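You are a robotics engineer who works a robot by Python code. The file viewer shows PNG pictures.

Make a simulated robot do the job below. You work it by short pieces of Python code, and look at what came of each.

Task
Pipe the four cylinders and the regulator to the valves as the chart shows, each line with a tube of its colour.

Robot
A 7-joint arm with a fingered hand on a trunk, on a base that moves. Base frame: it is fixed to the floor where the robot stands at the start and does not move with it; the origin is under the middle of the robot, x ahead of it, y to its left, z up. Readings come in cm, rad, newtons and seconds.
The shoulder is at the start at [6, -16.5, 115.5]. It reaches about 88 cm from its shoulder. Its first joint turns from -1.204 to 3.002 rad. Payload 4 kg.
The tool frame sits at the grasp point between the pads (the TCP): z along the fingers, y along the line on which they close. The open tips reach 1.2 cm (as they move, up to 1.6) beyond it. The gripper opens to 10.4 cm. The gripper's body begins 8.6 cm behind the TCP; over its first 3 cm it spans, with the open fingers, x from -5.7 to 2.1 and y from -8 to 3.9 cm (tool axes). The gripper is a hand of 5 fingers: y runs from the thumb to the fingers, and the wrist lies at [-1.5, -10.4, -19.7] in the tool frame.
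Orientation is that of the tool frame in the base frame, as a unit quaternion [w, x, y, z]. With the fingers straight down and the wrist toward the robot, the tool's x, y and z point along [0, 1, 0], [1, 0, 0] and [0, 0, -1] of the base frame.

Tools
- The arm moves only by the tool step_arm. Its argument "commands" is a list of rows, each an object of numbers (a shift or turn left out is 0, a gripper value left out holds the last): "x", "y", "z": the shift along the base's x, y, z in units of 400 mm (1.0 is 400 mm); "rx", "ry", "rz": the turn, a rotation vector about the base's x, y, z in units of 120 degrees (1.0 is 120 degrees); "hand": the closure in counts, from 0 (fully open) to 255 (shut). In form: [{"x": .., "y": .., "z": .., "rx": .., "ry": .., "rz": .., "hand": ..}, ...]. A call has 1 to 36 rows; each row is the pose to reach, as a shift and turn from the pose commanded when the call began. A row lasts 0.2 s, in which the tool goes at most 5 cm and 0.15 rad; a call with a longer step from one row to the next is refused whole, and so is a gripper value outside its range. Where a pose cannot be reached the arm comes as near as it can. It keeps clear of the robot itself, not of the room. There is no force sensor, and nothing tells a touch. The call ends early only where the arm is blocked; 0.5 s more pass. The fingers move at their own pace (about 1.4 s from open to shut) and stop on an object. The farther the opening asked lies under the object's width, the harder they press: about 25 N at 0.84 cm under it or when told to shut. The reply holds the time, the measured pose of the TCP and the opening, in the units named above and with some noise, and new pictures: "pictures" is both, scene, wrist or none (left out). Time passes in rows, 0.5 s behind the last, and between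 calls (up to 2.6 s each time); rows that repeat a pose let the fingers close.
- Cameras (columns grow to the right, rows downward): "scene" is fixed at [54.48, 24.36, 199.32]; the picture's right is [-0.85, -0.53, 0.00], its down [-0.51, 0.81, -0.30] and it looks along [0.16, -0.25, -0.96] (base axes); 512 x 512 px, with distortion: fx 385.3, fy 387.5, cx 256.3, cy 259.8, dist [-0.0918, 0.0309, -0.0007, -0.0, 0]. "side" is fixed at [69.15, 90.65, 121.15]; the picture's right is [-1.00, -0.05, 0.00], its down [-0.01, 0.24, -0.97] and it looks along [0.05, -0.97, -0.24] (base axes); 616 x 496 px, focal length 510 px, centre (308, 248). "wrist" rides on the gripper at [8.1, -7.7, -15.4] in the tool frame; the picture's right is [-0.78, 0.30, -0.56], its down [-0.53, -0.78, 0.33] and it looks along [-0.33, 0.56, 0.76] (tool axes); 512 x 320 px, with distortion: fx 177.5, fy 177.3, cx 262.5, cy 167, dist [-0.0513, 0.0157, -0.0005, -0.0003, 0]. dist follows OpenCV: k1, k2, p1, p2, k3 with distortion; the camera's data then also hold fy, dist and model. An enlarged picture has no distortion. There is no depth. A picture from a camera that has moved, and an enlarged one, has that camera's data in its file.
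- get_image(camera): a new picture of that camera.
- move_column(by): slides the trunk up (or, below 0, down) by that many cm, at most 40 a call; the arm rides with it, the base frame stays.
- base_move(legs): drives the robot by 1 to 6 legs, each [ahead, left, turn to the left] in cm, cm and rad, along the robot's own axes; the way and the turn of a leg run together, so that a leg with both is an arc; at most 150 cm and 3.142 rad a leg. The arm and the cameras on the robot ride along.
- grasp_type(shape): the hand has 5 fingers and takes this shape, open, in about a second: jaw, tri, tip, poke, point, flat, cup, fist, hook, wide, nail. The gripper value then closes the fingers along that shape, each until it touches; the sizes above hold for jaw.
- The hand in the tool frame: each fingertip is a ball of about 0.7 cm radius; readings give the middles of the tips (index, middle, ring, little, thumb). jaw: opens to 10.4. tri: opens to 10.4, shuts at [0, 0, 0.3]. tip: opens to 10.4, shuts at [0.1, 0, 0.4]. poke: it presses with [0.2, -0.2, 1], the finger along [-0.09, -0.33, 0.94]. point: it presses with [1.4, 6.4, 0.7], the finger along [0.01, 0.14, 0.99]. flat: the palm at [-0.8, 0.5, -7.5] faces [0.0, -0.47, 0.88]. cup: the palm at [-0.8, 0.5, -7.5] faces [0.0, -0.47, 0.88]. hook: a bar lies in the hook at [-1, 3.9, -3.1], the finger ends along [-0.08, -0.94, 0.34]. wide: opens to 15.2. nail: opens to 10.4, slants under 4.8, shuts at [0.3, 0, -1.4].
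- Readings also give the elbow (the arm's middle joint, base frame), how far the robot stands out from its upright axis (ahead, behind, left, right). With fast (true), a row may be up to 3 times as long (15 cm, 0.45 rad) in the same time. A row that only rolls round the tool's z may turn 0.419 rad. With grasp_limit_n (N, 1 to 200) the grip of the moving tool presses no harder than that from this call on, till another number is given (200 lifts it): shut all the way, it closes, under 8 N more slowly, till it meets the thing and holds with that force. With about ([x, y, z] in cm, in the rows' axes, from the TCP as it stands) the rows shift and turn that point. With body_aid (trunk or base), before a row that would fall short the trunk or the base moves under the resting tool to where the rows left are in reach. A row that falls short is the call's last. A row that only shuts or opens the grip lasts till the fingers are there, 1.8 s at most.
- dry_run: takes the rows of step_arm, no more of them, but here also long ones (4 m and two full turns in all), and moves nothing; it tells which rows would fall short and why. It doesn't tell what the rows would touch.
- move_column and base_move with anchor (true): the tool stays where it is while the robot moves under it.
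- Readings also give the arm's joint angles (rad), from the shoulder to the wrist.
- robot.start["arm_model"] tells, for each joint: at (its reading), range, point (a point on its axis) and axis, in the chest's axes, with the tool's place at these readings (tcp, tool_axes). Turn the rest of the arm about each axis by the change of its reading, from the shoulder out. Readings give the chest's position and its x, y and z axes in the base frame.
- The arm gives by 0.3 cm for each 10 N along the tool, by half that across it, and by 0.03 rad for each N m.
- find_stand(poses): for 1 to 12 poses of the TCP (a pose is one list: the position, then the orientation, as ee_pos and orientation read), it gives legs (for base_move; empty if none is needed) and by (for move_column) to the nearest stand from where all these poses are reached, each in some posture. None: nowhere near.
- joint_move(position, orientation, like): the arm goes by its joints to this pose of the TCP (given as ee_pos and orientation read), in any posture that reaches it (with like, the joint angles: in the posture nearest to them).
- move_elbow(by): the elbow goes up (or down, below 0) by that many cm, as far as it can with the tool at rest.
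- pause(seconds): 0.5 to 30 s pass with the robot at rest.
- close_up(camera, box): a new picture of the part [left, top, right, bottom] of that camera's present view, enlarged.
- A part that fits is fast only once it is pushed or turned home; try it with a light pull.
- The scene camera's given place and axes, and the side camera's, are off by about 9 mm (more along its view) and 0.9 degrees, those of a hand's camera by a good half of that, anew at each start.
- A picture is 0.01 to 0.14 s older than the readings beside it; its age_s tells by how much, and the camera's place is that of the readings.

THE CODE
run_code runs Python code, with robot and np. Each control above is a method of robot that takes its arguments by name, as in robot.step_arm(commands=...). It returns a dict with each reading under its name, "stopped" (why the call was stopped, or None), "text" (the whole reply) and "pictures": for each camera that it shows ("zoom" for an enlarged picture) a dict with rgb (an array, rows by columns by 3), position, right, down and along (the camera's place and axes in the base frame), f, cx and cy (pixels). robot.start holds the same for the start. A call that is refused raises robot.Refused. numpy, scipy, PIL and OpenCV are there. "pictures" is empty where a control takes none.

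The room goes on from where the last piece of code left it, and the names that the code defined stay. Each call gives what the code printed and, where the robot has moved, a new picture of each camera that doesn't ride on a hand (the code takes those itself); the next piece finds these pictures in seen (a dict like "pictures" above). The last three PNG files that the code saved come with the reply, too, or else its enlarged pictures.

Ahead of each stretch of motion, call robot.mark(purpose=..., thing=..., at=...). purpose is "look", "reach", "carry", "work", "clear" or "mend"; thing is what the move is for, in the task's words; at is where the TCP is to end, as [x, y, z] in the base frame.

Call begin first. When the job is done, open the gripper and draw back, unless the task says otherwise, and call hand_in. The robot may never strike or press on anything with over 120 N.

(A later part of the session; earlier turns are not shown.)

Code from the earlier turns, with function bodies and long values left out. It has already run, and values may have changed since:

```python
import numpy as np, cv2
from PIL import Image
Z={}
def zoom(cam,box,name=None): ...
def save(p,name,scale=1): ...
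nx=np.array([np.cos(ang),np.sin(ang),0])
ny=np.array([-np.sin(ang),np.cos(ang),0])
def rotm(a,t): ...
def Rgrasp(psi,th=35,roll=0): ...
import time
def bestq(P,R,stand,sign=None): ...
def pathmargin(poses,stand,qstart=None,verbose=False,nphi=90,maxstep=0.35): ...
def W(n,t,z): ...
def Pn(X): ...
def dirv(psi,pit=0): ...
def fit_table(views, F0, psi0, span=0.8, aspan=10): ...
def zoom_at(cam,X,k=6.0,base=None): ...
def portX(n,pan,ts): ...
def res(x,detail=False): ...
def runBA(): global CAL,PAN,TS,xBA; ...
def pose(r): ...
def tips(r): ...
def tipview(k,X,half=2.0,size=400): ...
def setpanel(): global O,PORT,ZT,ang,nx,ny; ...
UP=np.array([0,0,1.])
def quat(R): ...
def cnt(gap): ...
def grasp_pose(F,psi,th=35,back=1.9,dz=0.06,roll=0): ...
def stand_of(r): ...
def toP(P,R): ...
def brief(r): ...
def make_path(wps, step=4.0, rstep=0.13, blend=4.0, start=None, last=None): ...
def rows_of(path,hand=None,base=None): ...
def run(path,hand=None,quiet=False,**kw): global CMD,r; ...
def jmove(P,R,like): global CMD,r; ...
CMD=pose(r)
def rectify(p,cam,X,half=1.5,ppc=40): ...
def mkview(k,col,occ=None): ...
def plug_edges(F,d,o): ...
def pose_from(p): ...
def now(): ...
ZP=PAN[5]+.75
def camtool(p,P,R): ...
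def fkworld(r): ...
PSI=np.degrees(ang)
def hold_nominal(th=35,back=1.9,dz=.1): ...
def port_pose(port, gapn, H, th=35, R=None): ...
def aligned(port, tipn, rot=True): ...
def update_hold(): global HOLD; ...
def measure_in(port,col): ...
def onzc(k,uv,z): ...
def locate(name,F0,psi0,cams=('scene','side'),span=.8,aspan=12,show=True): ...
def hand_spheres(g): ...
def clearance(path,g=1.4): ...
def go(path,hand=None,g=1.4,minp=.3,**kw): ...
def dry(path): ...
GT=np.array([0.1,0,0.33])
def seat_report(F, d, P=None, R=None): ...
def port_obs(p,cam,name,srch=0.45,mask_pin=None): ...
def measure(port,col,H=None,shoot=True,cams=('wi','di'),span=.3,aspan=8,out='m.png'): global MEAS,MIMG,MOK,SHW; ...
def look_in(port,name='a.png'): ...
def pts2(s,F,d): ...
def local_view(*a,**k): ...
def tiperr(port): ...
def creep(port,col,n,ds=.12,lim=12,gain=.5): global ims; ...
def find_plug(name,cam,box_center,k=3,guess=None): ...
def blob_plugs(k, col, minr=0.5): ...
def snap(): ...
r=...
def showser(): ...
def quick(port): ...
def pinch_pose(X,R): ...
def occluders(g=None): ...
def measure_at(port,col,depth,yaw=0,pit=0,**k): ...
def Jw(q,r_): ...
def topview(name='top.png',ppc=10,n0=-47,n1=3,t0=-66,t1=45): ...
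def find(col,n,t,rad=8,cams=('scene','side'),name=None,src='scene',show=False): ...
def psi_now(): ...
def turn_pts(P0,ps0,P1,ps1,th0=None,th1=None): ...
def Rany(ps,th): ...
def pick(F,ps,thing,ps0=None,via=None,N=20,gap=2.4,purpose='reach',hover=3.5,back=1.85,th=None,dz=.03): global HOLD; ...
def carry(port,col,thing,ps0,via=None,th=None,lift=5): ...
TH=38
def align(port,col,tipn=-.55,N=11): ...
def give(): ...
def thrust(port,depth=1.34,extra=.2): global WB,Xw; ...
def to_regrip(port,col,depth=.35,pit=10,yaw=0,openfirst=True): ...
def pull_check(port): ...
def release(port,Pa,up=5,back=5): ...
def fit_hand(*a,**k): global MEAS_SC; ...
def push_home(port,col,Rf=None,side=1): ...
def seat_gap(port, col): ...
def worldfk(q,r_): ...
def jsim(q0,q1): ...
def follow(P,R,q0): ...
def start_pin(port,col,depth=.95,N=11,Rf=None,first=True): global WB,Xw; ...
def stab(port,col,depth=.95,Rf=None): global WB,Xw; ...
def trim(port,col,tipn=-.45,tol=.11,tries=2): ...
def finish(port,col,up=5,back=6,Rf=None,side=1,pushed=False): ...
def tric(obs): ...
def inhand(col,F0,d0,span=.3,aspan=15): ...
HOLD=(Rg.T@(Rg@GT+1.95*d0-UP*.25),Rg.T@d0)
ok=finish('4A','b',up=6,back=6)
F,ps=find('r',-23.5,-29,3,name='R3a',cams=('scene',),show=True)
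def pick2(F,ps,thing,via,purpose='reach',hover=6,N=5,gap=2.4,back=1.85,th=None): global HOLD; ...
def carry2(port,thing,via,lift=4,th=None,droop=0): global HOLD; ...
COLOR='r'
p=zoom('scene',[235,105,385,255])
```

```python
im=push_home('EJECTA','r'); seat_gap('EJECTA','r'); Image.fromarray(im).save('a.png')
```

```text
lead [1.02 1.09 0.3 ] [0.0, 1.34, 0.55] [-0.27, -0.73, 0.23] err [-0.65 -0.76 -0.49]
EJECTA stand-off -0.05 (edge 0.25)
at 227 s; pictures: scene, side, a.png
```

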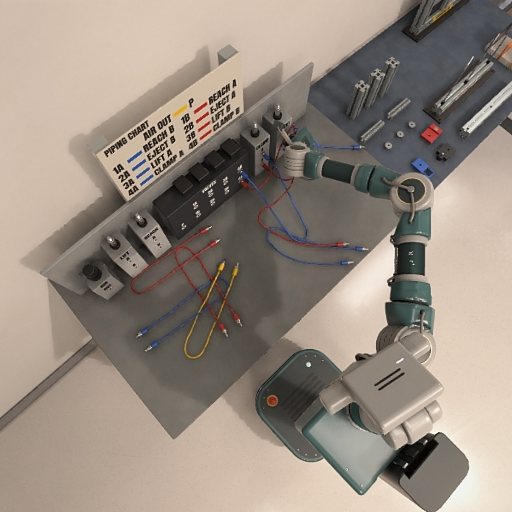

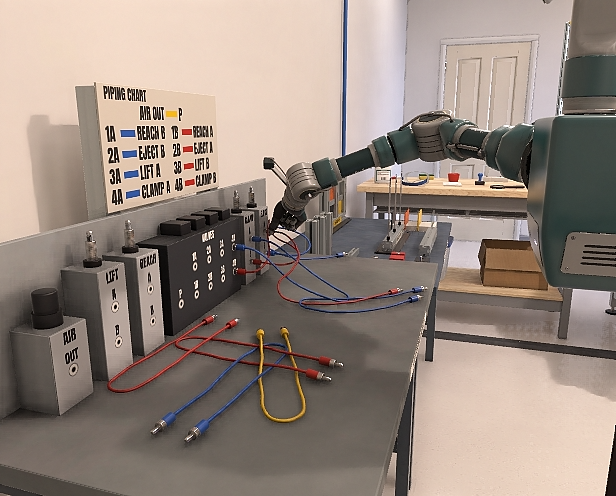

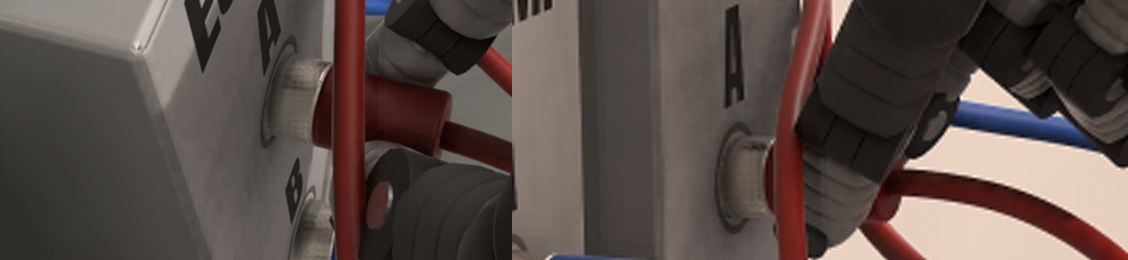

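```python
im1,Pa=pull_check('EJECTA'); seat_gap('EJECTA','r')
R_=CMD[1]; robot.mark(purpose='clear',thing='plug in EJECT A',at=(Pa-nx*10+UP*7).round(1).tolist())
run([(Pa,R_)]*2+make_path([(Pa-nx*3+UP*1.5,R_),(Pa-nx*8+UP*2,R_),(Pa-nx*11+UP*7,R_)],step=1.8,blend=2,start=(Pa,R_)),cnt(2.4),quiet=True); time.sleep(1)
seat_gap('EJECTA','r')
p=zoom('side',[225,195,435,325]); save(p,'a.png',1.6); topview()
```

```text
pull lag [ 0.35  0.13 -0.04]
EJECTA stand-off 0.41 (edge 0.26)
EJECTA stand-off 0.01 (edge 0.62)
at 237 s; pictures: scene, side, a.png, top.png
```

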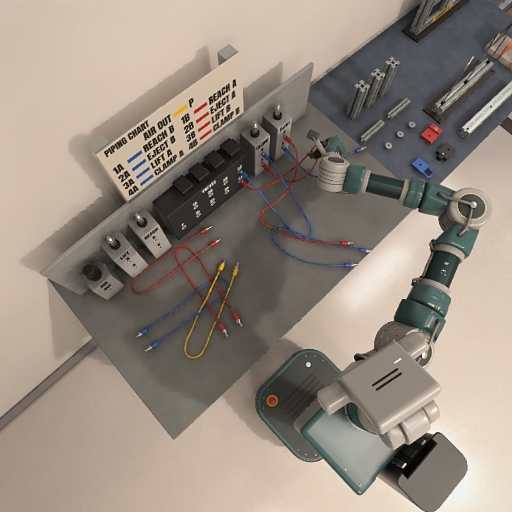

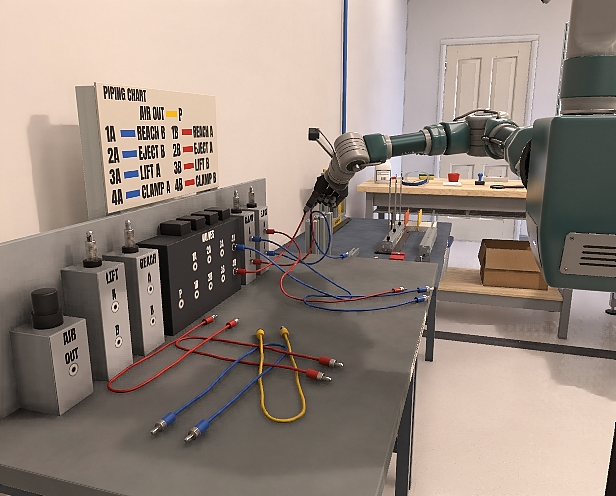

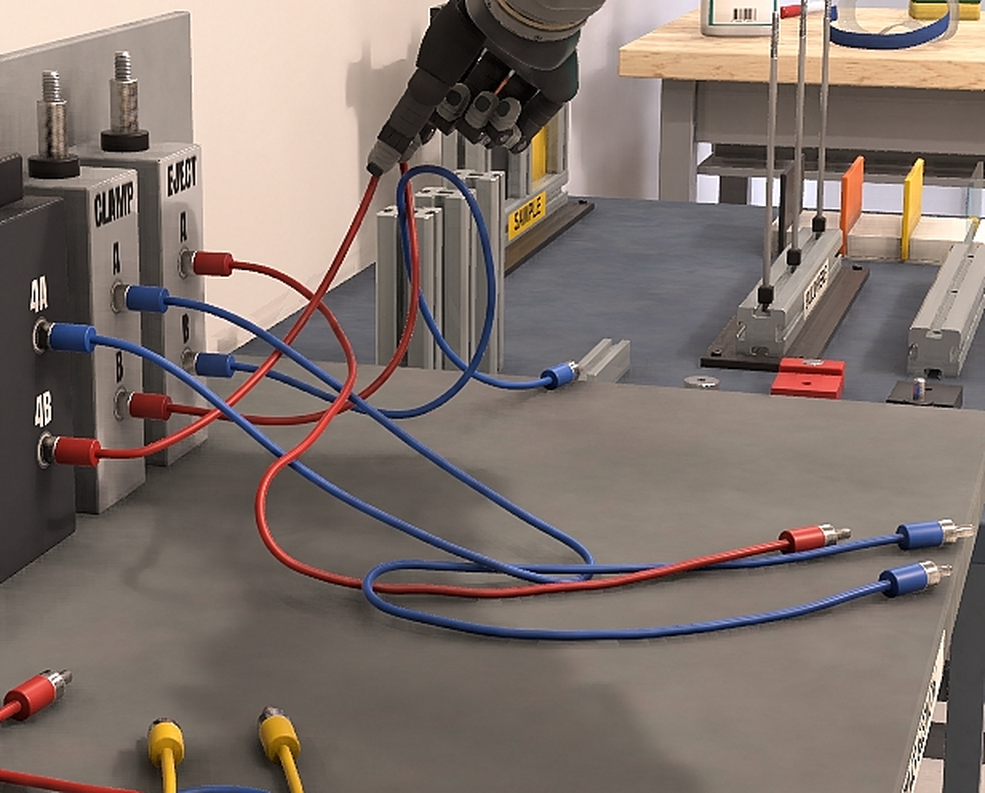

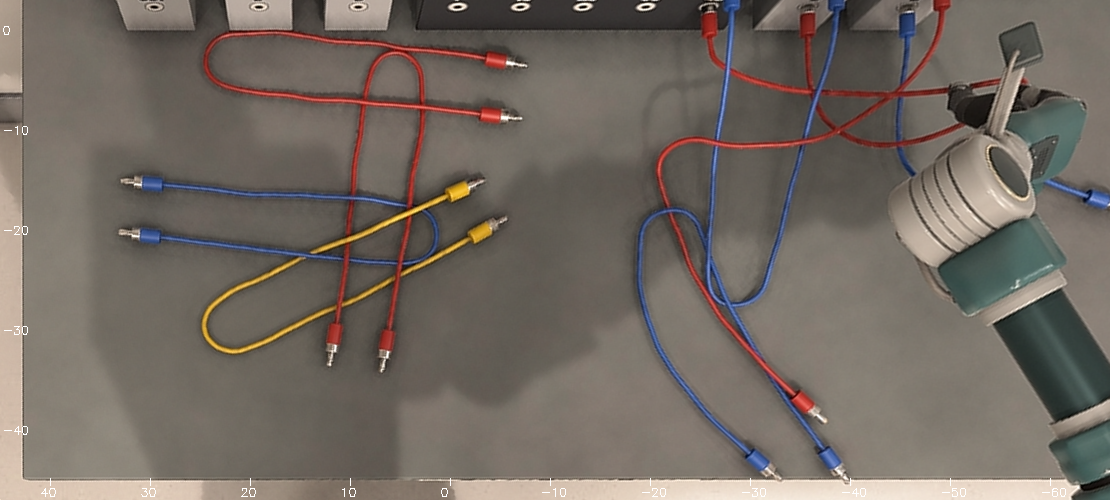

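```python
p=zoom_at('wrist',CMD[0]+UP*1,3); save(p,'a.png',1.5)
p=zoom_at('side',CMD[0]+UP*1,10); save(p,'b.png',1.2)
p=zoom_at('scene',CMD[0]-UP*3,6); save(p,'c.png',1.3)
```

```text
at 238 s; pictures: a.png, b.png, c.png
```

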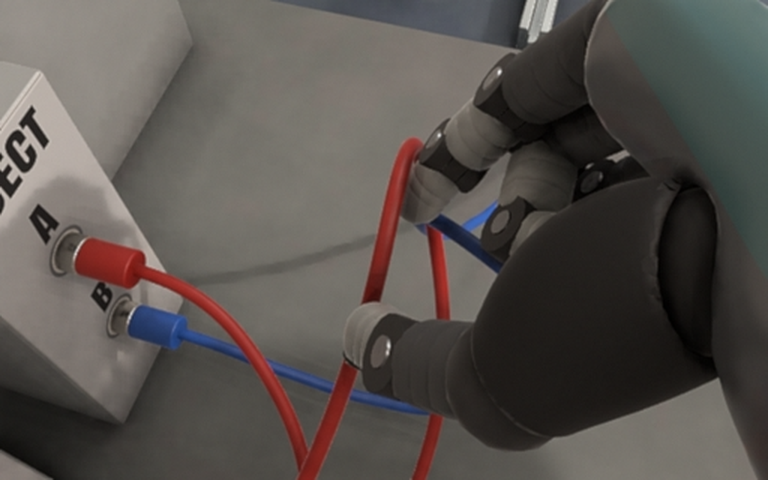

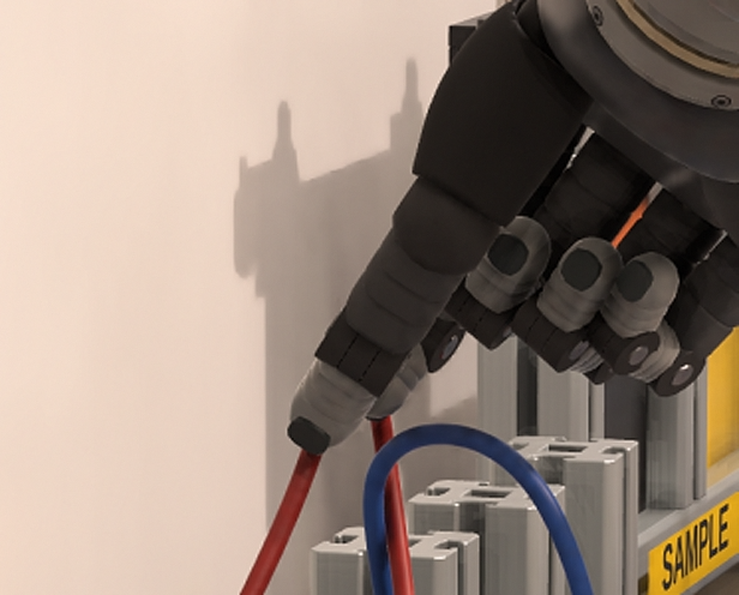

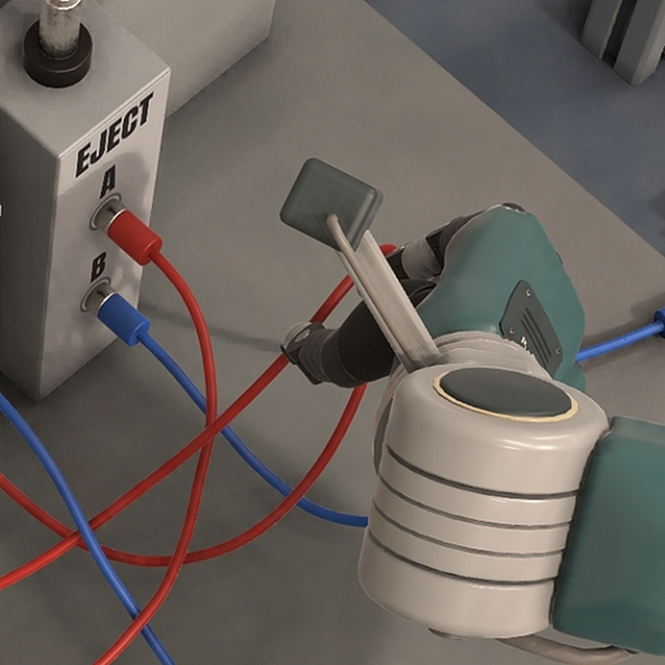

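```python
robot.mark(purpose='mend',thing='shed the red tube loop from the finger',at=W(-21,-38,91).round(1).tolist())
R1=Rgrasp(PSI,15)
path=make_path([(W(-20,-39,91),R1)],step=2.2,rstep=.12); n=len(path)
go(path+[path[-1]]*2,[cnt(2.4)]*(n-3)+[cnt(9)]*5,g=9); time.sleep(.5)
p=zoom('side',[225,195,435,325]); save(p,'a.png',1.3)
p=zoom_at('wrist',CMD[0],2); save(p,'b.png',1.4)
```

```text
clear: panel [12.3, 0.0, 0.0] bench [9.0, 0.0, 0.0]
t 240.9 TCP(n,t,z) [-20.13 -39.06  91.03] gap 9.3 q [1.937, 1.222, -2.189, 1.868, -2.189, 1.517, -0.75] elb [-53. -44. 119.] H 115.38 stopped None | err [-0.14 -0.02  0.03] [ 0.16  0.14 -0.1 ]
at 242 s; pictures: scene, side, a.png, b.png
```

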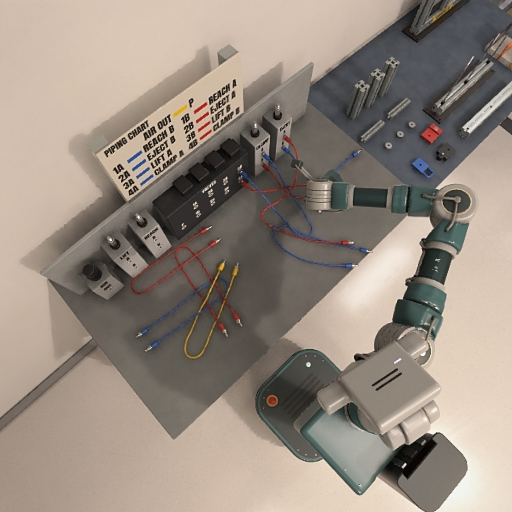

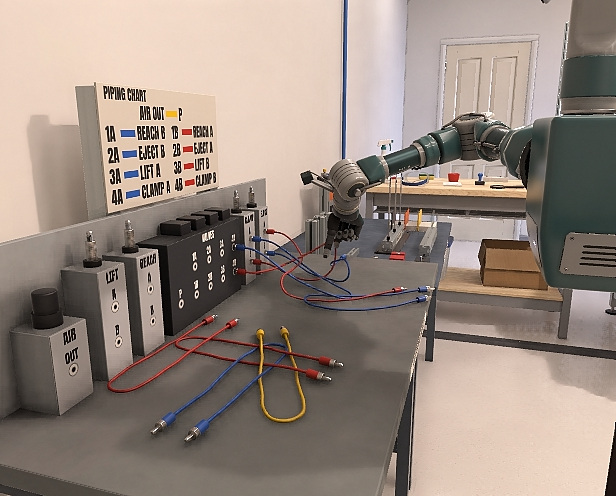

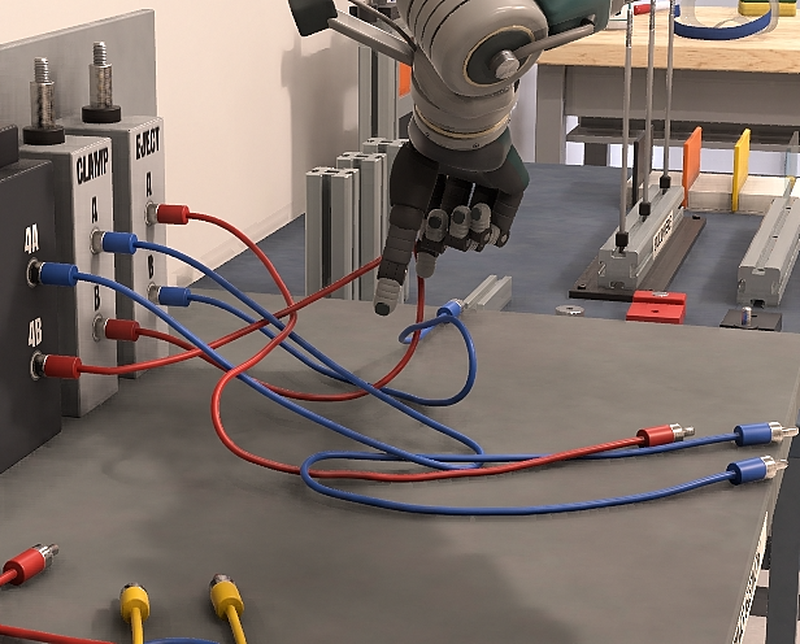

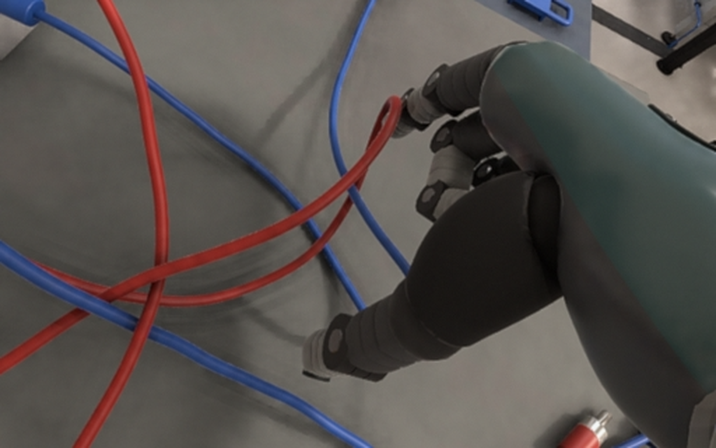

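```python
robot.mark(purpose='reach',thing='second plug of the red tube for 2B - EJECT A',at=W(-37,-35,83).round(1).tolist())
Z['sl']=zoom_at('scene',W(-40,-35,ZP),6); save(Z['sl'],'b.png',1.2)
path=make_path([(W(-26,-39,92),CMD[1]),(W(-31,-37,98),Rgrasp(PSI-55,25)),(W(-35,-34,95),Rgrasp(PSI-115,TH))],step=3,rstep=.135); n=len(path)
go(path,[cnt(9)]*5+[cnt(2.4)]*(n-5),g=9); time.sleep(.5)
p=zoom('side',[225,195,435,325]); save(p,'a.png',1.3); topview()
```

```text
clear: panel [13.6, 17.0, 18.0] bench [9.0, 0.0, 0.0]
t 245.8 TCP(n,t,z) [-35.1  -34.01  95.13] gap 2.4 q [1.997, 0.946, -2.363, 1.635, -1.079, 1.986, 1.211] elb [-46. -39. 123.] H 115.63 stopped None | err [-0.1   0.02  0.13] [ 0.16  0.02 -0.09]
at 246 s; pictures: scene, side, b.png, a.png, top.png
```

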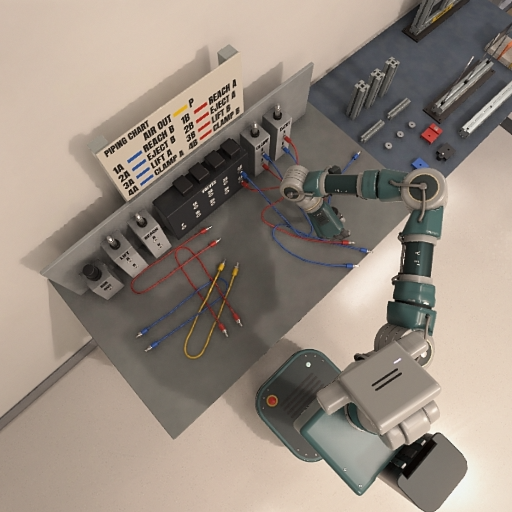

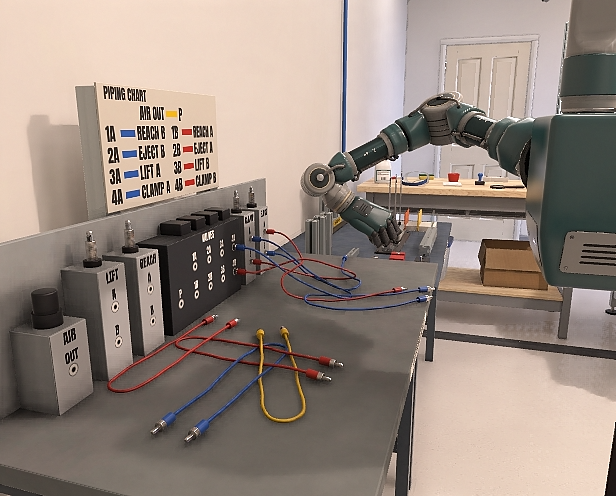

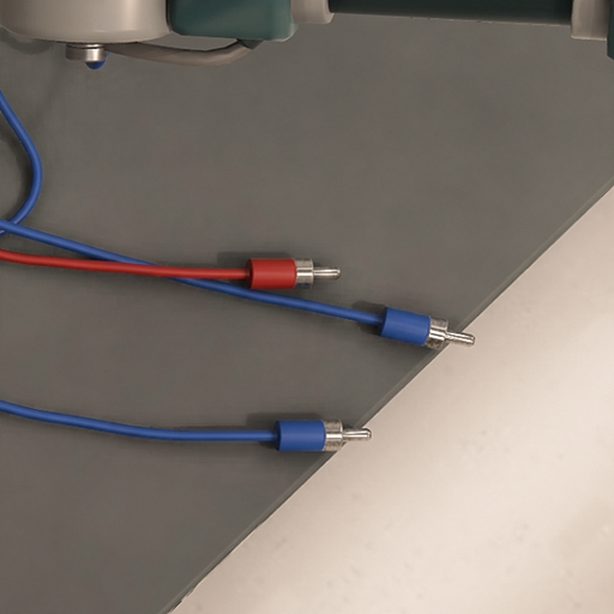

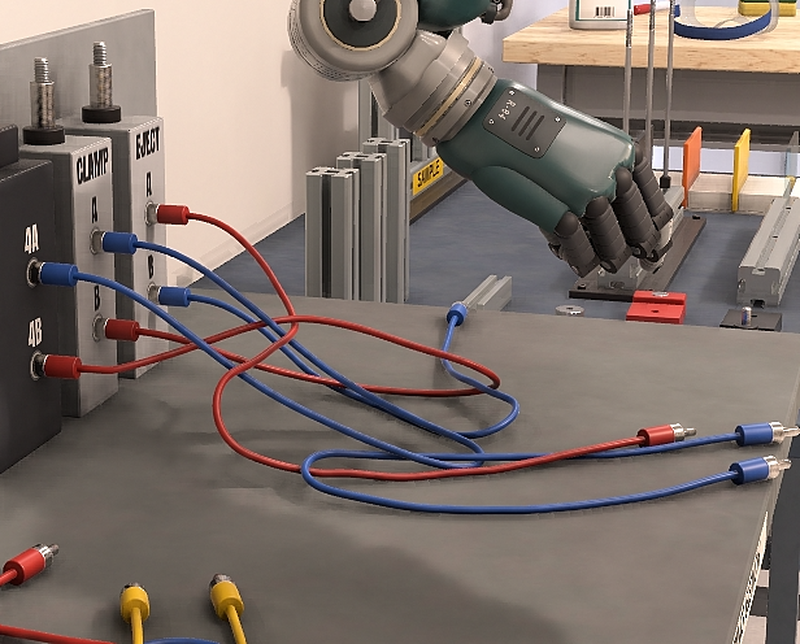

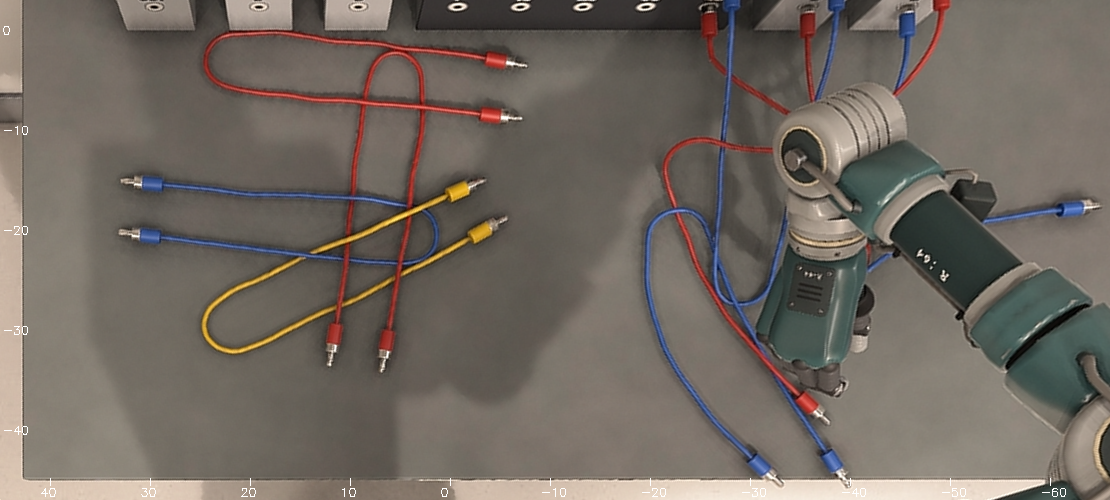

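```python
import inspect
topview()
```

```text
at 246 s; pictures: top.png
```

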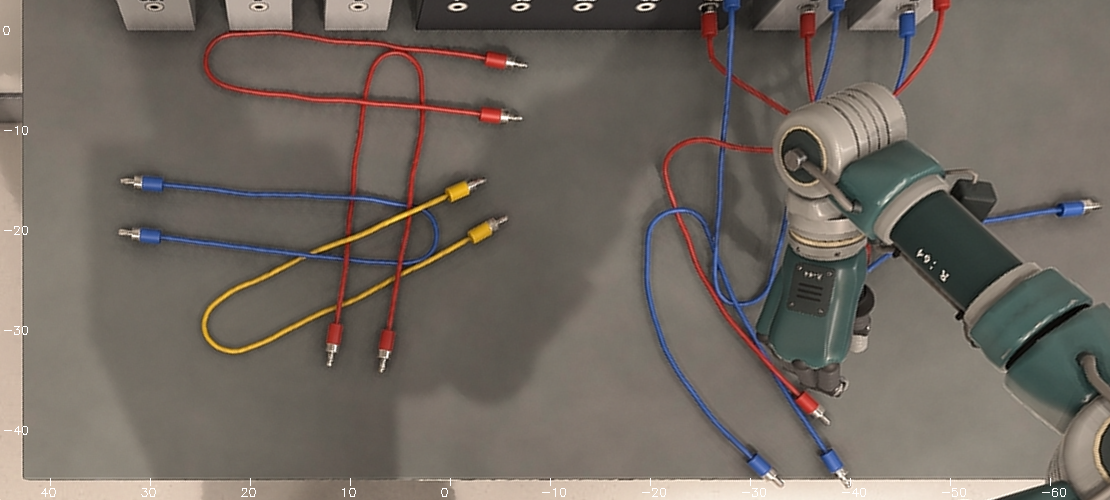

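```python
COLOR='r'
F,ps=find('r',-38.5,-36.5,5,name='R3b',cams=('scene','wrist'),show=True)
```

```text
found [([-38.5, -36.7], -135, np.float64(0.35))]
R3b [-38.53 -36.72  82.64] psi 225.1 score 0.24
at 246 s; pictures: l.png
```

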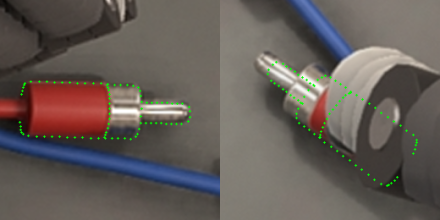

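```python
a=zoom_at('scene',W(-22,-26,ZP),6)['rgb']; b=zoom_at('scene',W(-38,-34,ZP),6)['rgb']
Image.fromarray(np.hstack([a,b])).save('a.png')
c=zoom_at('side',W(-22,-30,84),3.2)['rgb']
Image.fromarray(c).save('b.png')
w=robot.get_image(camera='wrist')['pictures']['wrist']['rgb']; Image.fromarray(w).resize((1024,640)).save('c.png')
```

```text
at 246 s; pictures: a.png, b.png, c.png
```

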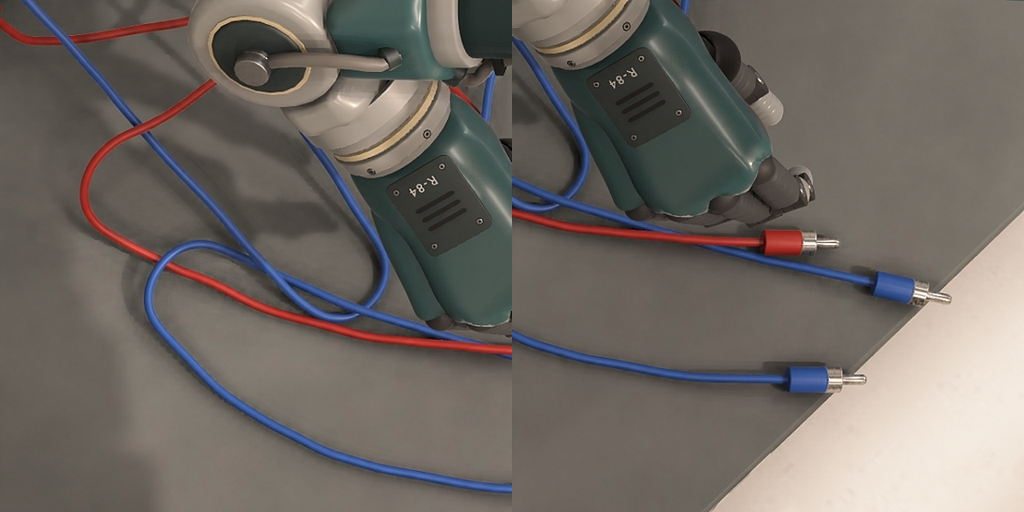

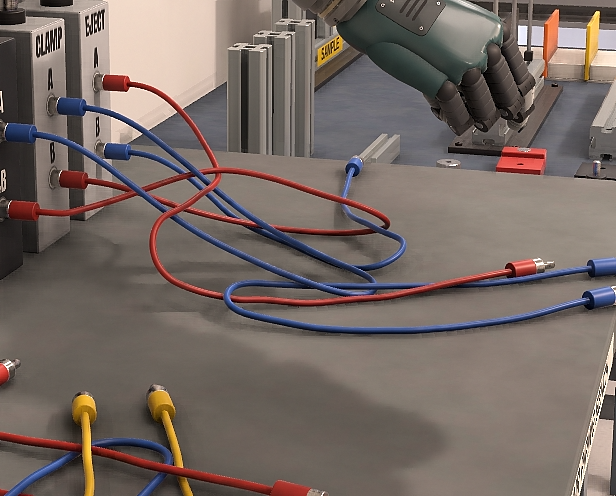

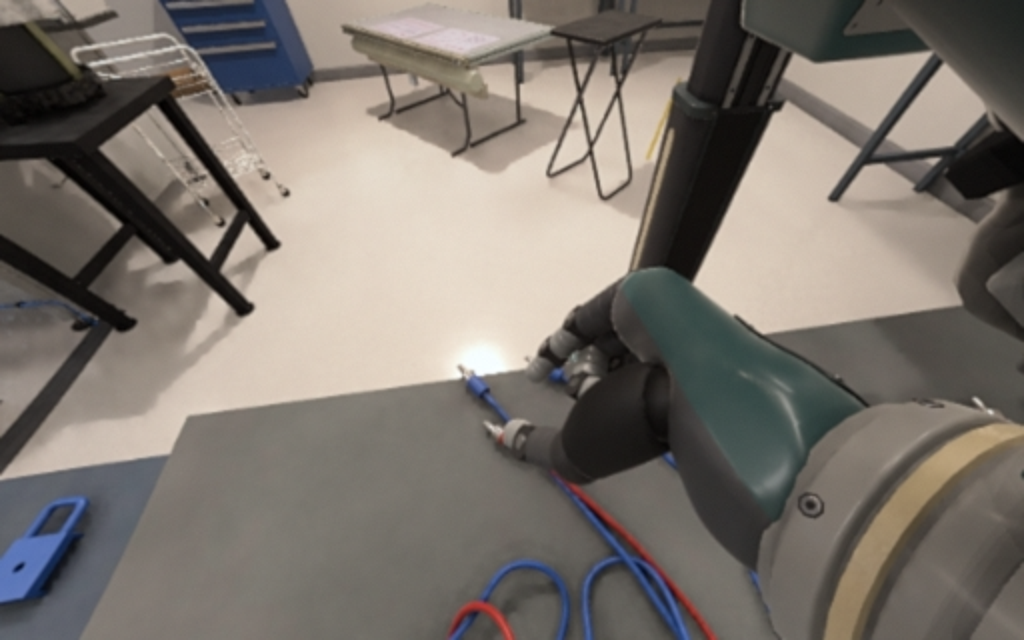

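```python
print([j['range'] for j in robot.start['arm_model']['joints']] if 'joints' in robot.start['arm_model'] else robot.start['arm_model'])
st=stand_of(r); print(st)
Pg,Rg=grasp_pose(F,ps,TH,1.85,.03); H=hold_nominal(TH,1.77,.25); Pp,Rp=port_pose('2B',2.6,H,TH)
def chain(v):
    return make_path([(Pg+UP*5,Rg)]+[(W(*a[:3]),Rgrasp(PSI+a[3],TH)) for a in v]+[(Pp-nx*3,Rp),(Pp,Rp)],step=3,rstep=.125,start=(Pg,Rg))
ccw=chain([(-27,-24,90,-80),(-16,-14,90,-20)]); cw=chain([(-35,-25,90,170),(-28,-15,90,100),(-16,-11,90,30)])
for nm,p in (('ccw',ccw),('cw',cw)):
    for z in (105,115.5,125,135):
        res=pathmargin([(Pg,Rg)]+p,st[:3]+(z,))
        print(nm,z,None if res is None else [(m,q[0].round(1).tolist(),q[-1].round(1).tolist()) for m,q in res])
```

```text
{'at': [2.59496, 0.21747, -1.605, 1.76662, -1.19887, 1.54758, -1.60221], 'range': [[-1.15192, 2.96706], [-0.40143, 2.56563], [-2.56563, 2.56563], [0.03491, 2.51327], [-2.86234, 2.86234], [-2.00713, 2.00713], [-3.00197, 3.00197]], 'point': [[5.8, -9.38, 0.01], [5.8, -16.38, 0.02], [10.97, -18.58, 8.54], [23.3, -21.74, 28.75], [24.75, -11.55, 30.45], [25.62, 10.19, 30.45], [28.94, 10.19, 26.06]], 'axis': [[0.0, -1.0, 0.001], [0.8551, -0.0005, -0.5184], [0.5062, -0.2149, 0.8352], [-0.8508, 0.034, 0.5244], [0.0399, 0.9992, 0.0], [-0.7973, 0.0319, -0.6027], [0.603, -0.0008, -0.7977]], 'slides': [False, False, False, False, False, False, False], 'tcp': [36.1, 11.68, 10.74], 'tool_axes': [[0.0009, 1.0, -0.0004], [1.0, -0.0009, 0.0015], [0.0015, -0.0004, -1.0]]}
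(np.float64(-71.97329031153434), np.float64(3.136048261844853), np.float64(0.6285561357479457), np.float64(115.63))
ccw 105 None
ccw 115.5 None
ccw 125 None
ccw 135 None
cw 105 None
cw 115.5 None
cw 125 None
cw 135 None
at 246 s; pictures: none, as the robot has not moved
```

```python
def psirel(R): 
    y=R[:,1]; return (np.degrees(np.arctan2(y[1],y[0]))+90-PSI+180)%360-180
for P_,R_ in ([(Pg,Rg)]+ccw)[::2]:
    m,q,e=bestq(P_,R_,st,1); print(Pn(P_).round(0),round(psirel(R_)),round(m,2),None if q is None else q.round(2))
print(dry(make_path([(Pg+UP*6,Rg),(Pg,Rg)],step=3.6)+ccw[:20]))
```

```text
[-37. -35.  83.] -135 -9 None
[-37. -35.  86.] -134 -9 None
[-35. -32.  88.] -121 -9 None
[-32. -30.  89.] -107 -9 None
[-30. -27.  89.] -94 -9 None
[-27. -24.  90.] -80 -9 None
[-24. -22.  90.] -66 -9 None
[-22. -19.  90.] -53 -9 None
[-19. -17.  90.] -39 -9 None
[-17. -15.  90.] -25 -9 None
[-12. -13.  89.] -12 -9 None
[ -7. -12.  88.] -1 -9 None
[ -5. -12.  88.] 0 -9 None
every row is in reach
fingertips at the last pose, as now bent (base frame): [[82.2, -13.6, 88.8], [79.7, -9.8, 92.3], [78.3, -8.7, 92.0], [77.2, -8.1, 91.8], [83.8, -10.1, 88.9]]
at 246 s; pictures: scene, side
```

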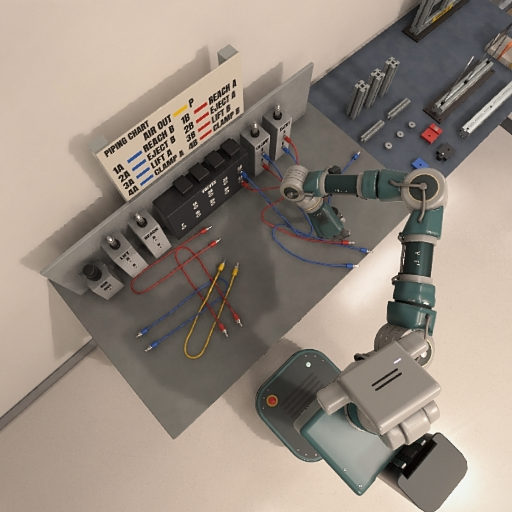

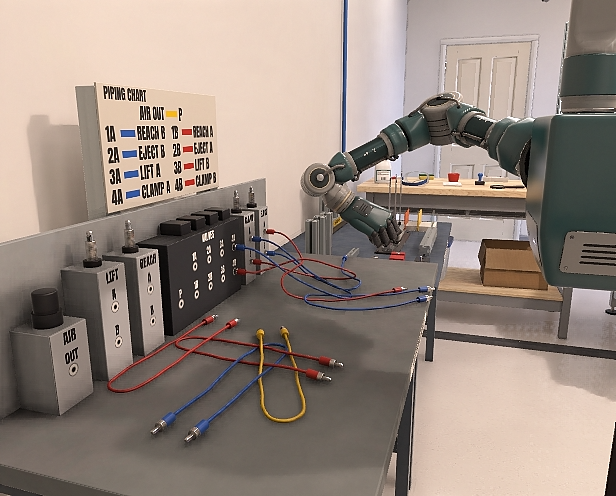

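```python
RPAN=np.array([nx,ny,UP]).T
def topan(path): return [(Pn(P),RPAN.T@R) for P,R in path]
def pm(path,stand,qstart=None):
    res=pathmargin(topan(path),stand,qstart)
    return None if res is None else [(float(m),q[0].round(1).tolist(),q[-1].round(1).tolist()) for m,q in res]
for nm,p in (('ccw',ccw),('cw',cw)):
    for z in (105,115.5,125,135):
        print(nm,z,pm([(Pg,Rg)]+p,st[:3]+(z,)))
```

```text
ccw 105 [(0.02, [2.0, 1.0, -2.5, 1.5, -0.9, 1.9, 1.3], [2.1, 0.2, -2.5, 1.6, -1.8, 1.3, -0.1]), (-2.42, [-1.7, -2.8, -1.5, 1.5, -2.3, -1.9, 2.9], [-1.1, -2.3, -0.8, 1.6, -2.6, -0.4, 1.8])]
ccw 115.5 [(0.15, [1.7, 1.0, -2.3, 1.4, -1.0, 1.8, 1.3], [1.8, 0.3, -2.4, 1.5, -2.1, 1.3, 0.1]), (-0.02, [1.7, 1.0, -2.3, 1.4, 2.1, -1.8, -1.9], [1.9, 0.2, -2.6, 1.5, 1.2, -1.2, -3.0])]
ccw 125 [(0.23, [1.4, 0.9, -2.2, 1.2, -1.1, 1.7, 1.2], [1.5, 0.3, -2.3, 1.3, -2.3, 1.4, 0.1]), (0.03, [1.4, 0.9, -2.2, 1.2, 2.1, -1.7, -1.9], [1.7, 0.2, -2.5, 1.3, 1.1, -1.2, -3.0])]
ccw 135 [(0.3, [1.1, 0.7, -2.1, 0.8, -1.0, 1.6, 1.0], [1.3, 0.2, -2.3, 1.1, -2.4, 1.2, 0.1]), (0.04, [1.1, 0.7, -2.1, 0.8, 2.1, -1.6, -2.1], [1.4, 0.1, -2.5, 1.1, 1.0, -1.1, -3.0])]
cw 105 [(-0.46, [-1.0, 3.0, -0.5, 1.5, -3.1, -1.5, -2.7], [-0.9, 3.0, 0.5, 1.6, -1.7, 1.1, -0.0]), (0.04, [2.0, 1.0, -2.5, 1.5, 2.2, -1.9, -1.8], [1.5, 0.5, -1.5, 1.6, 0.6, -1.9, 2.7])]
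cw 115.5 [(-0.48, [-1.3, 2.9, -0.4, 1.4, -3.1, -1.4, -2.6], [-1.2, 3.0, 0.5, 1.5, -1.8, 1.1, 0.1]), (0.18, [1.7, 1.0, -2.3, 1.4, 2.1, -1.8, -1.9], [1.2, 0.5, -1.5, 1.5, 0.4, -1.8, 2.7])]
cw 125 [(-9.0, [1.5, -0.0, 2.4, 1.2, -2.6, -1.4, -2.9], [1.8, -0.1, -3.0, 1.3, 1.4, -0.9, -2.8]), (0.31, [1.4, 0.9, -2.2, 1.2, 2.1, -1.7, -1.9], [0.8, 0.3, -1.0, 1.3, -0.1, -1.7, 2.5])]
cw 135 [(-0.15, [1.1, 0.7, -2.1, 0.8, 2.1, -1.6, -2.1], [0.7, 0.3, -1.1, 1.1, 3.0, 1.4, -0.5]), (0.38, [1.1, 0.7, -2.1, 0.8, -1.0, 1.6, 1.0], [0.7, 0.2, -0.9, 1.1, -0.2, -1.4, 2.6])]
at 246 s; pictures: none, as the robot has not moved
```

```python
def drywp(wps):
    return robot.dry_run(commands=rows_of(wps,None))['text']
def wp(v,th=None): return (W(*v[:3]),Rgrasp(PSI+v[3],TH if th is None else th))
base_=[(Pg+UP*6,Rg),(Pg,Rg),(Pg+UP*5,Rg)]
for nm,v in (('ccw',[(-32,-30,89,-107),(-27,-24,90,-80),(-16,-14,90,-20)]),('cw',[(-36,-30,90,195),(-35,-25,90,170),(-32,-20,90,135),(-28,-15,90,100),(-22,-13,90,65),(-16,-11,90,30)])):
    print(nm,drywp(base_+[wp(x) for x in v]+[(Pp-nx*3,Rp),(Pp,Rp)]))
```

```text
ccw every row is in reach
fingertips at the last pose, as now bent (base frame): [[90.4, -14.6, 87.7], [87.2, -11.4, 91.1], [85.6, -10.6, 90.9], [84.4, -10.2, 90.6], [91.3, -10.8, 87.7]]
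cw would fall short: row 7, 8, 9 (row 7: joint 3, 7 at its end (1 is at the shoulder); short by 1.6 cm and 0.157 rad; another posture of the arm reaches the last pose; with body_aid the robot looks for a place from which the rows are in reach)
fingertips at the last pose, as now bent (base frame): [[90.4, -14.6, 87.7], [87.2, -11.4, 91.1], [85.6, -10.6, 90.9], [84.4, -10.2, 90.6], [91.3, -10.8, 87.7]]
at 246 s; pictures: scene, side
```

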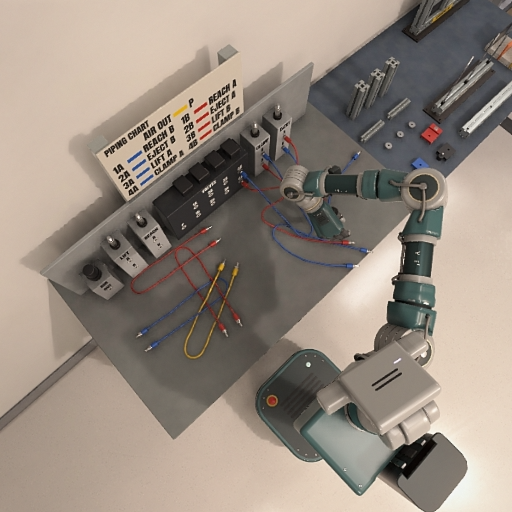

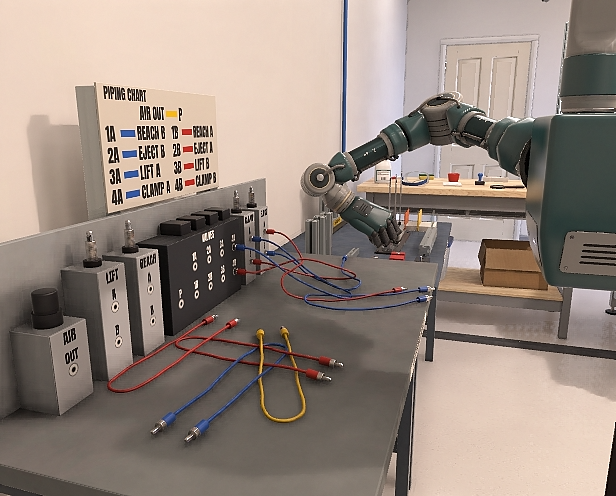

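```python
COLOR='r'
F,ps=find('r',-38.5,-36.7,4,name='R3b',cams=('scene',))
pick2(F,ps,'free plug of the red EJECT A tube',via=[],hover=5)
im=zoom_at('wrist',F,4)['rgb']; im2=zoom_at('side',F,8)['rgb']
Image.fromarray(np.hstack([im[:320],im2[88:408]])).save('a.png')
```

```text
found [([-38.5, -36.8], -133, np.float64(0.34))]
R3b [-38.46 -36.77  82.64] psi 227.4 score 0.34
clear: panel [13.6, 17.0, 0.0] bench [0.8, 10.0, 7.0]
t 247.6 TCP(n,t,z) [-36.99 -35.14  83.23] gap 2.47 q [1.634, 0.984, -2.25, 1.417, -1.072, 1.789, 1.286] elb [-46. -40. 116.] H 115.92 stopped None | err [0.04 0.06 0.36] [-0.05  0.25 -0.15]
at grip: off [ 0.29 -0.09  0.23] yaw 0.6 score 0.47
closed [0.06, 1.5, 0.42] [0.18, -1.48, 0.37]
at 250 s; pictures: scene, side, a.png
```

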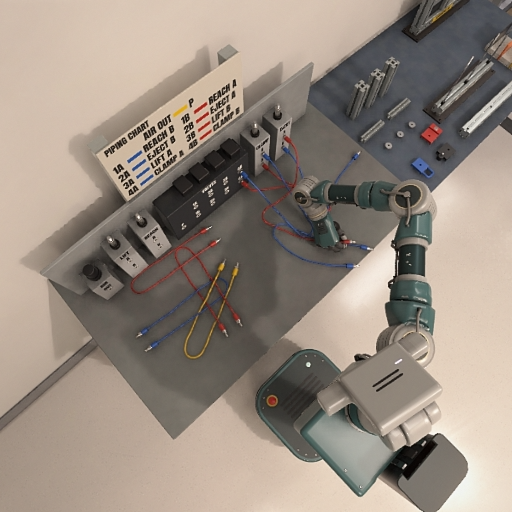

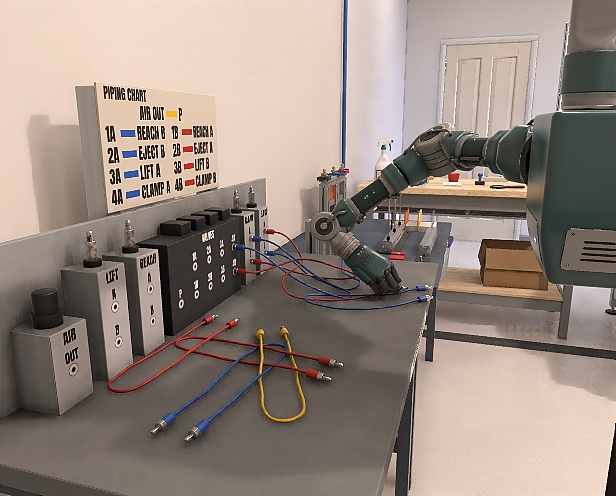

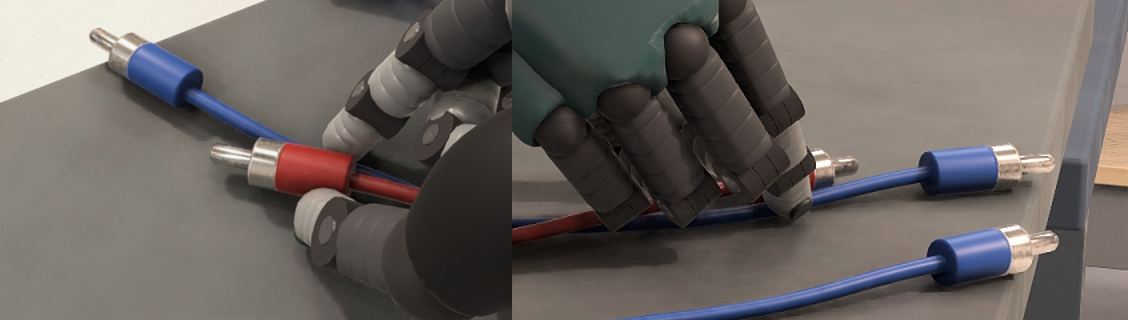

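```python
X=CMD[0]+CMD[1]@GT
im=zoom_at('wrist',X,6)['rgb']; im2=zoom_at('side',X,16)['rgb']; im3=zoom_at('scene',X,12)['rgb']
Image.fromarray(np.hstack([im[:320],im2[88:408],im3[96:416]])).save('a.png')
print(Pn(now()[0])-Pn(CMD[0]),r['fingertips'],GT)
```

```text
[0.022 0.011 0.218] [[0.06, 1.5, 0.42], [-0.92, -0.37, -4.72], [-2.48, -0.74, -5.63], [-3.67, -0.68, -6.17], [0.18, -1.48, 0.37]] [0.1  0.   0.33]
at 250 s; pictures: a.png
```

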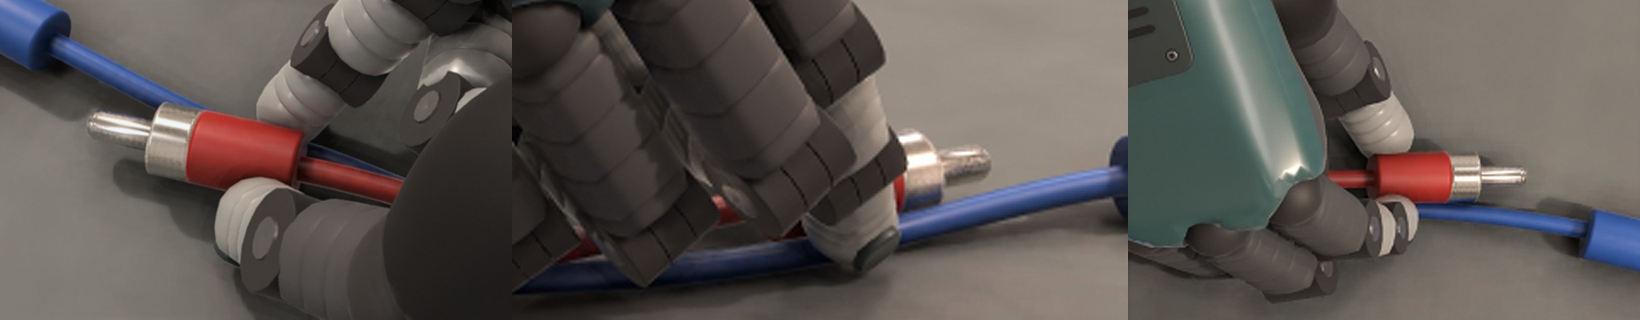

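```python
robot.mark(purpose='carry',thing='red EJECT A tube plug to 2B',at=(PORT['2B']-nx*4).round(1).tolist())
P0,R0_=CMD
run([(P0+UP*.6,R0_),(P0+UP*1.4+nx*.2,R0_),(P0+UP*2.4+nx*.6+ny*.3,R0_)]); time.sleep(.3)
X=CMD[0]+CMD[1]@GT
im=zoom_at('wrist',X,5)['rgb']; im2=zoom_at('side',X,10)['rgb']; im3=zoom_at('scene',X,10)['rgb']
Image.fromarray(np.hstack([im[:320],im2[88:408],im3[96:416]])).save('a.png'); print(r['fingertips'])
```

```text
t 250.6 TCP(n,t,z) [-36.5  -34.8   85.29] gap 0.39 q [1.674, 0.995, -2.238, 1.436, -1.061, 1.833, 1.306] elb [-46. -40. 117.] H 116.05 stopped None | err [-0.05  0.13  0.02] [0.22 0.37 0.02]
[[0.08, 0.93, 0.53], [-0.84, -0.3, -5.4], [-2.55, -0.6, -6.17], [-3.59, -0.78, -6.72], [0.0, -1.49, 0.43]]
at 251 s; pictures: scene, side, a.png
```

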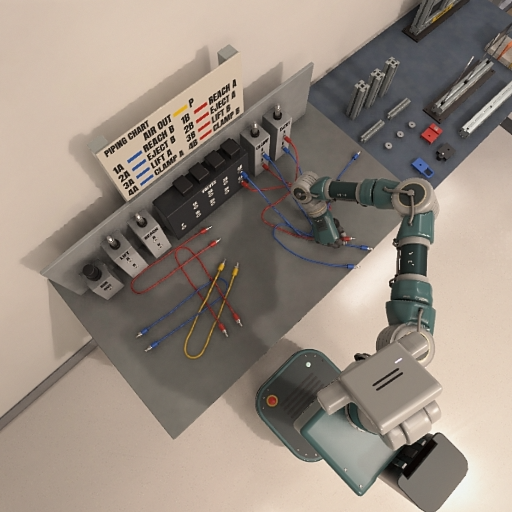

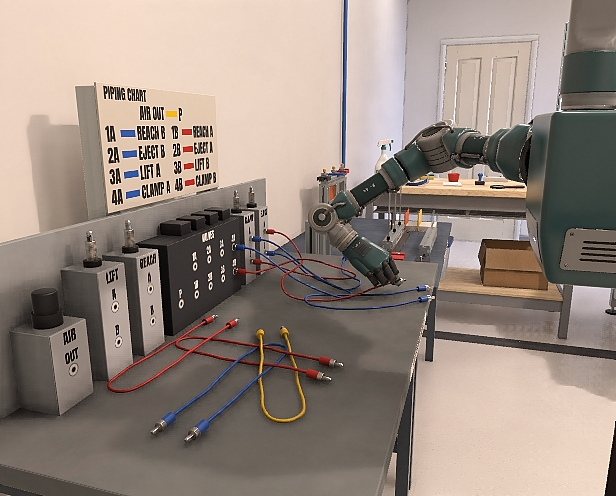

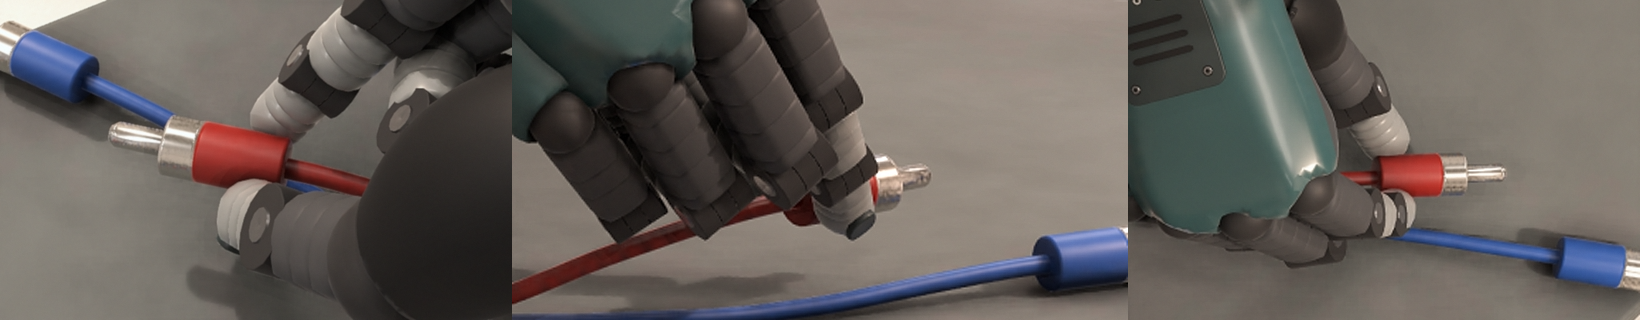

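```python
Fh,dh=inhand('r',CMD[0]+CMD[1]@(HOLD[0]+HOLD[1]*.35),CMD[1]@HOLD[1],.45,18)
print(CMD[1].T@(Fh-CMD[0]),CMD[1].T@dh)
```

```text
in hand: skew -1.1 pitch -1.1 back 2.46 up 0.18 [np.float64(0.453), np.float64(0.453)]
[ 1.959 -0.221  2.29 ] [ 0.776 -0.019  0.63 ]
at 251 s; pictures: l.png
```

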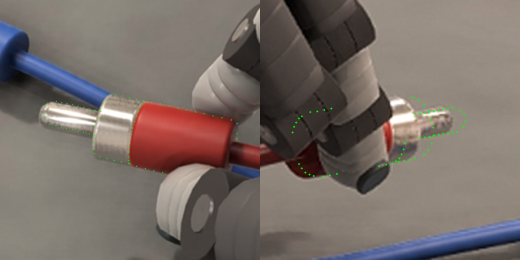

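```python
HOLD=hold_nominal(TH,2.25,.22); HOLD=(HOLD[0]+np.array([0,-.15,0]),HOLD[1])
carry2('2B','red EJECT A tube plug to 2B',via=[(-32,-29,91,-105),(-26,-22,91.5,-62),(-17,-15,90,-15)],lift=1.5)
measure('2B','r',span=.45,aspan=14)
topview()
```

```text
clear: panel [4.1, 0.0, 23.0] bench [4.3, 10.0, 0.0]
t 255.7 TCP(n,t,z) [ -5.16 -11.91  87.95] gap 0.53 q [1.717, 0.393, -2.197, 1.534, -2.206, 1.475, -0.005] elb [-34. -24. 119.] H 115.82 stopped None | err [ 0.03  0.24 -0.01] [0.01 0.11 0.24]
tips apart 2.44
2B tip [-1.1   0.72 -0.35] yaw 5.5 pitch -2.9 | pinch back 2.43 up 0.10 | match [0.9, 0.9] [ 0.    0.11 -0.06] fit [0.599 0.599 0.599]
at 262 s; pictures: scene, side, m.png, top.png
```

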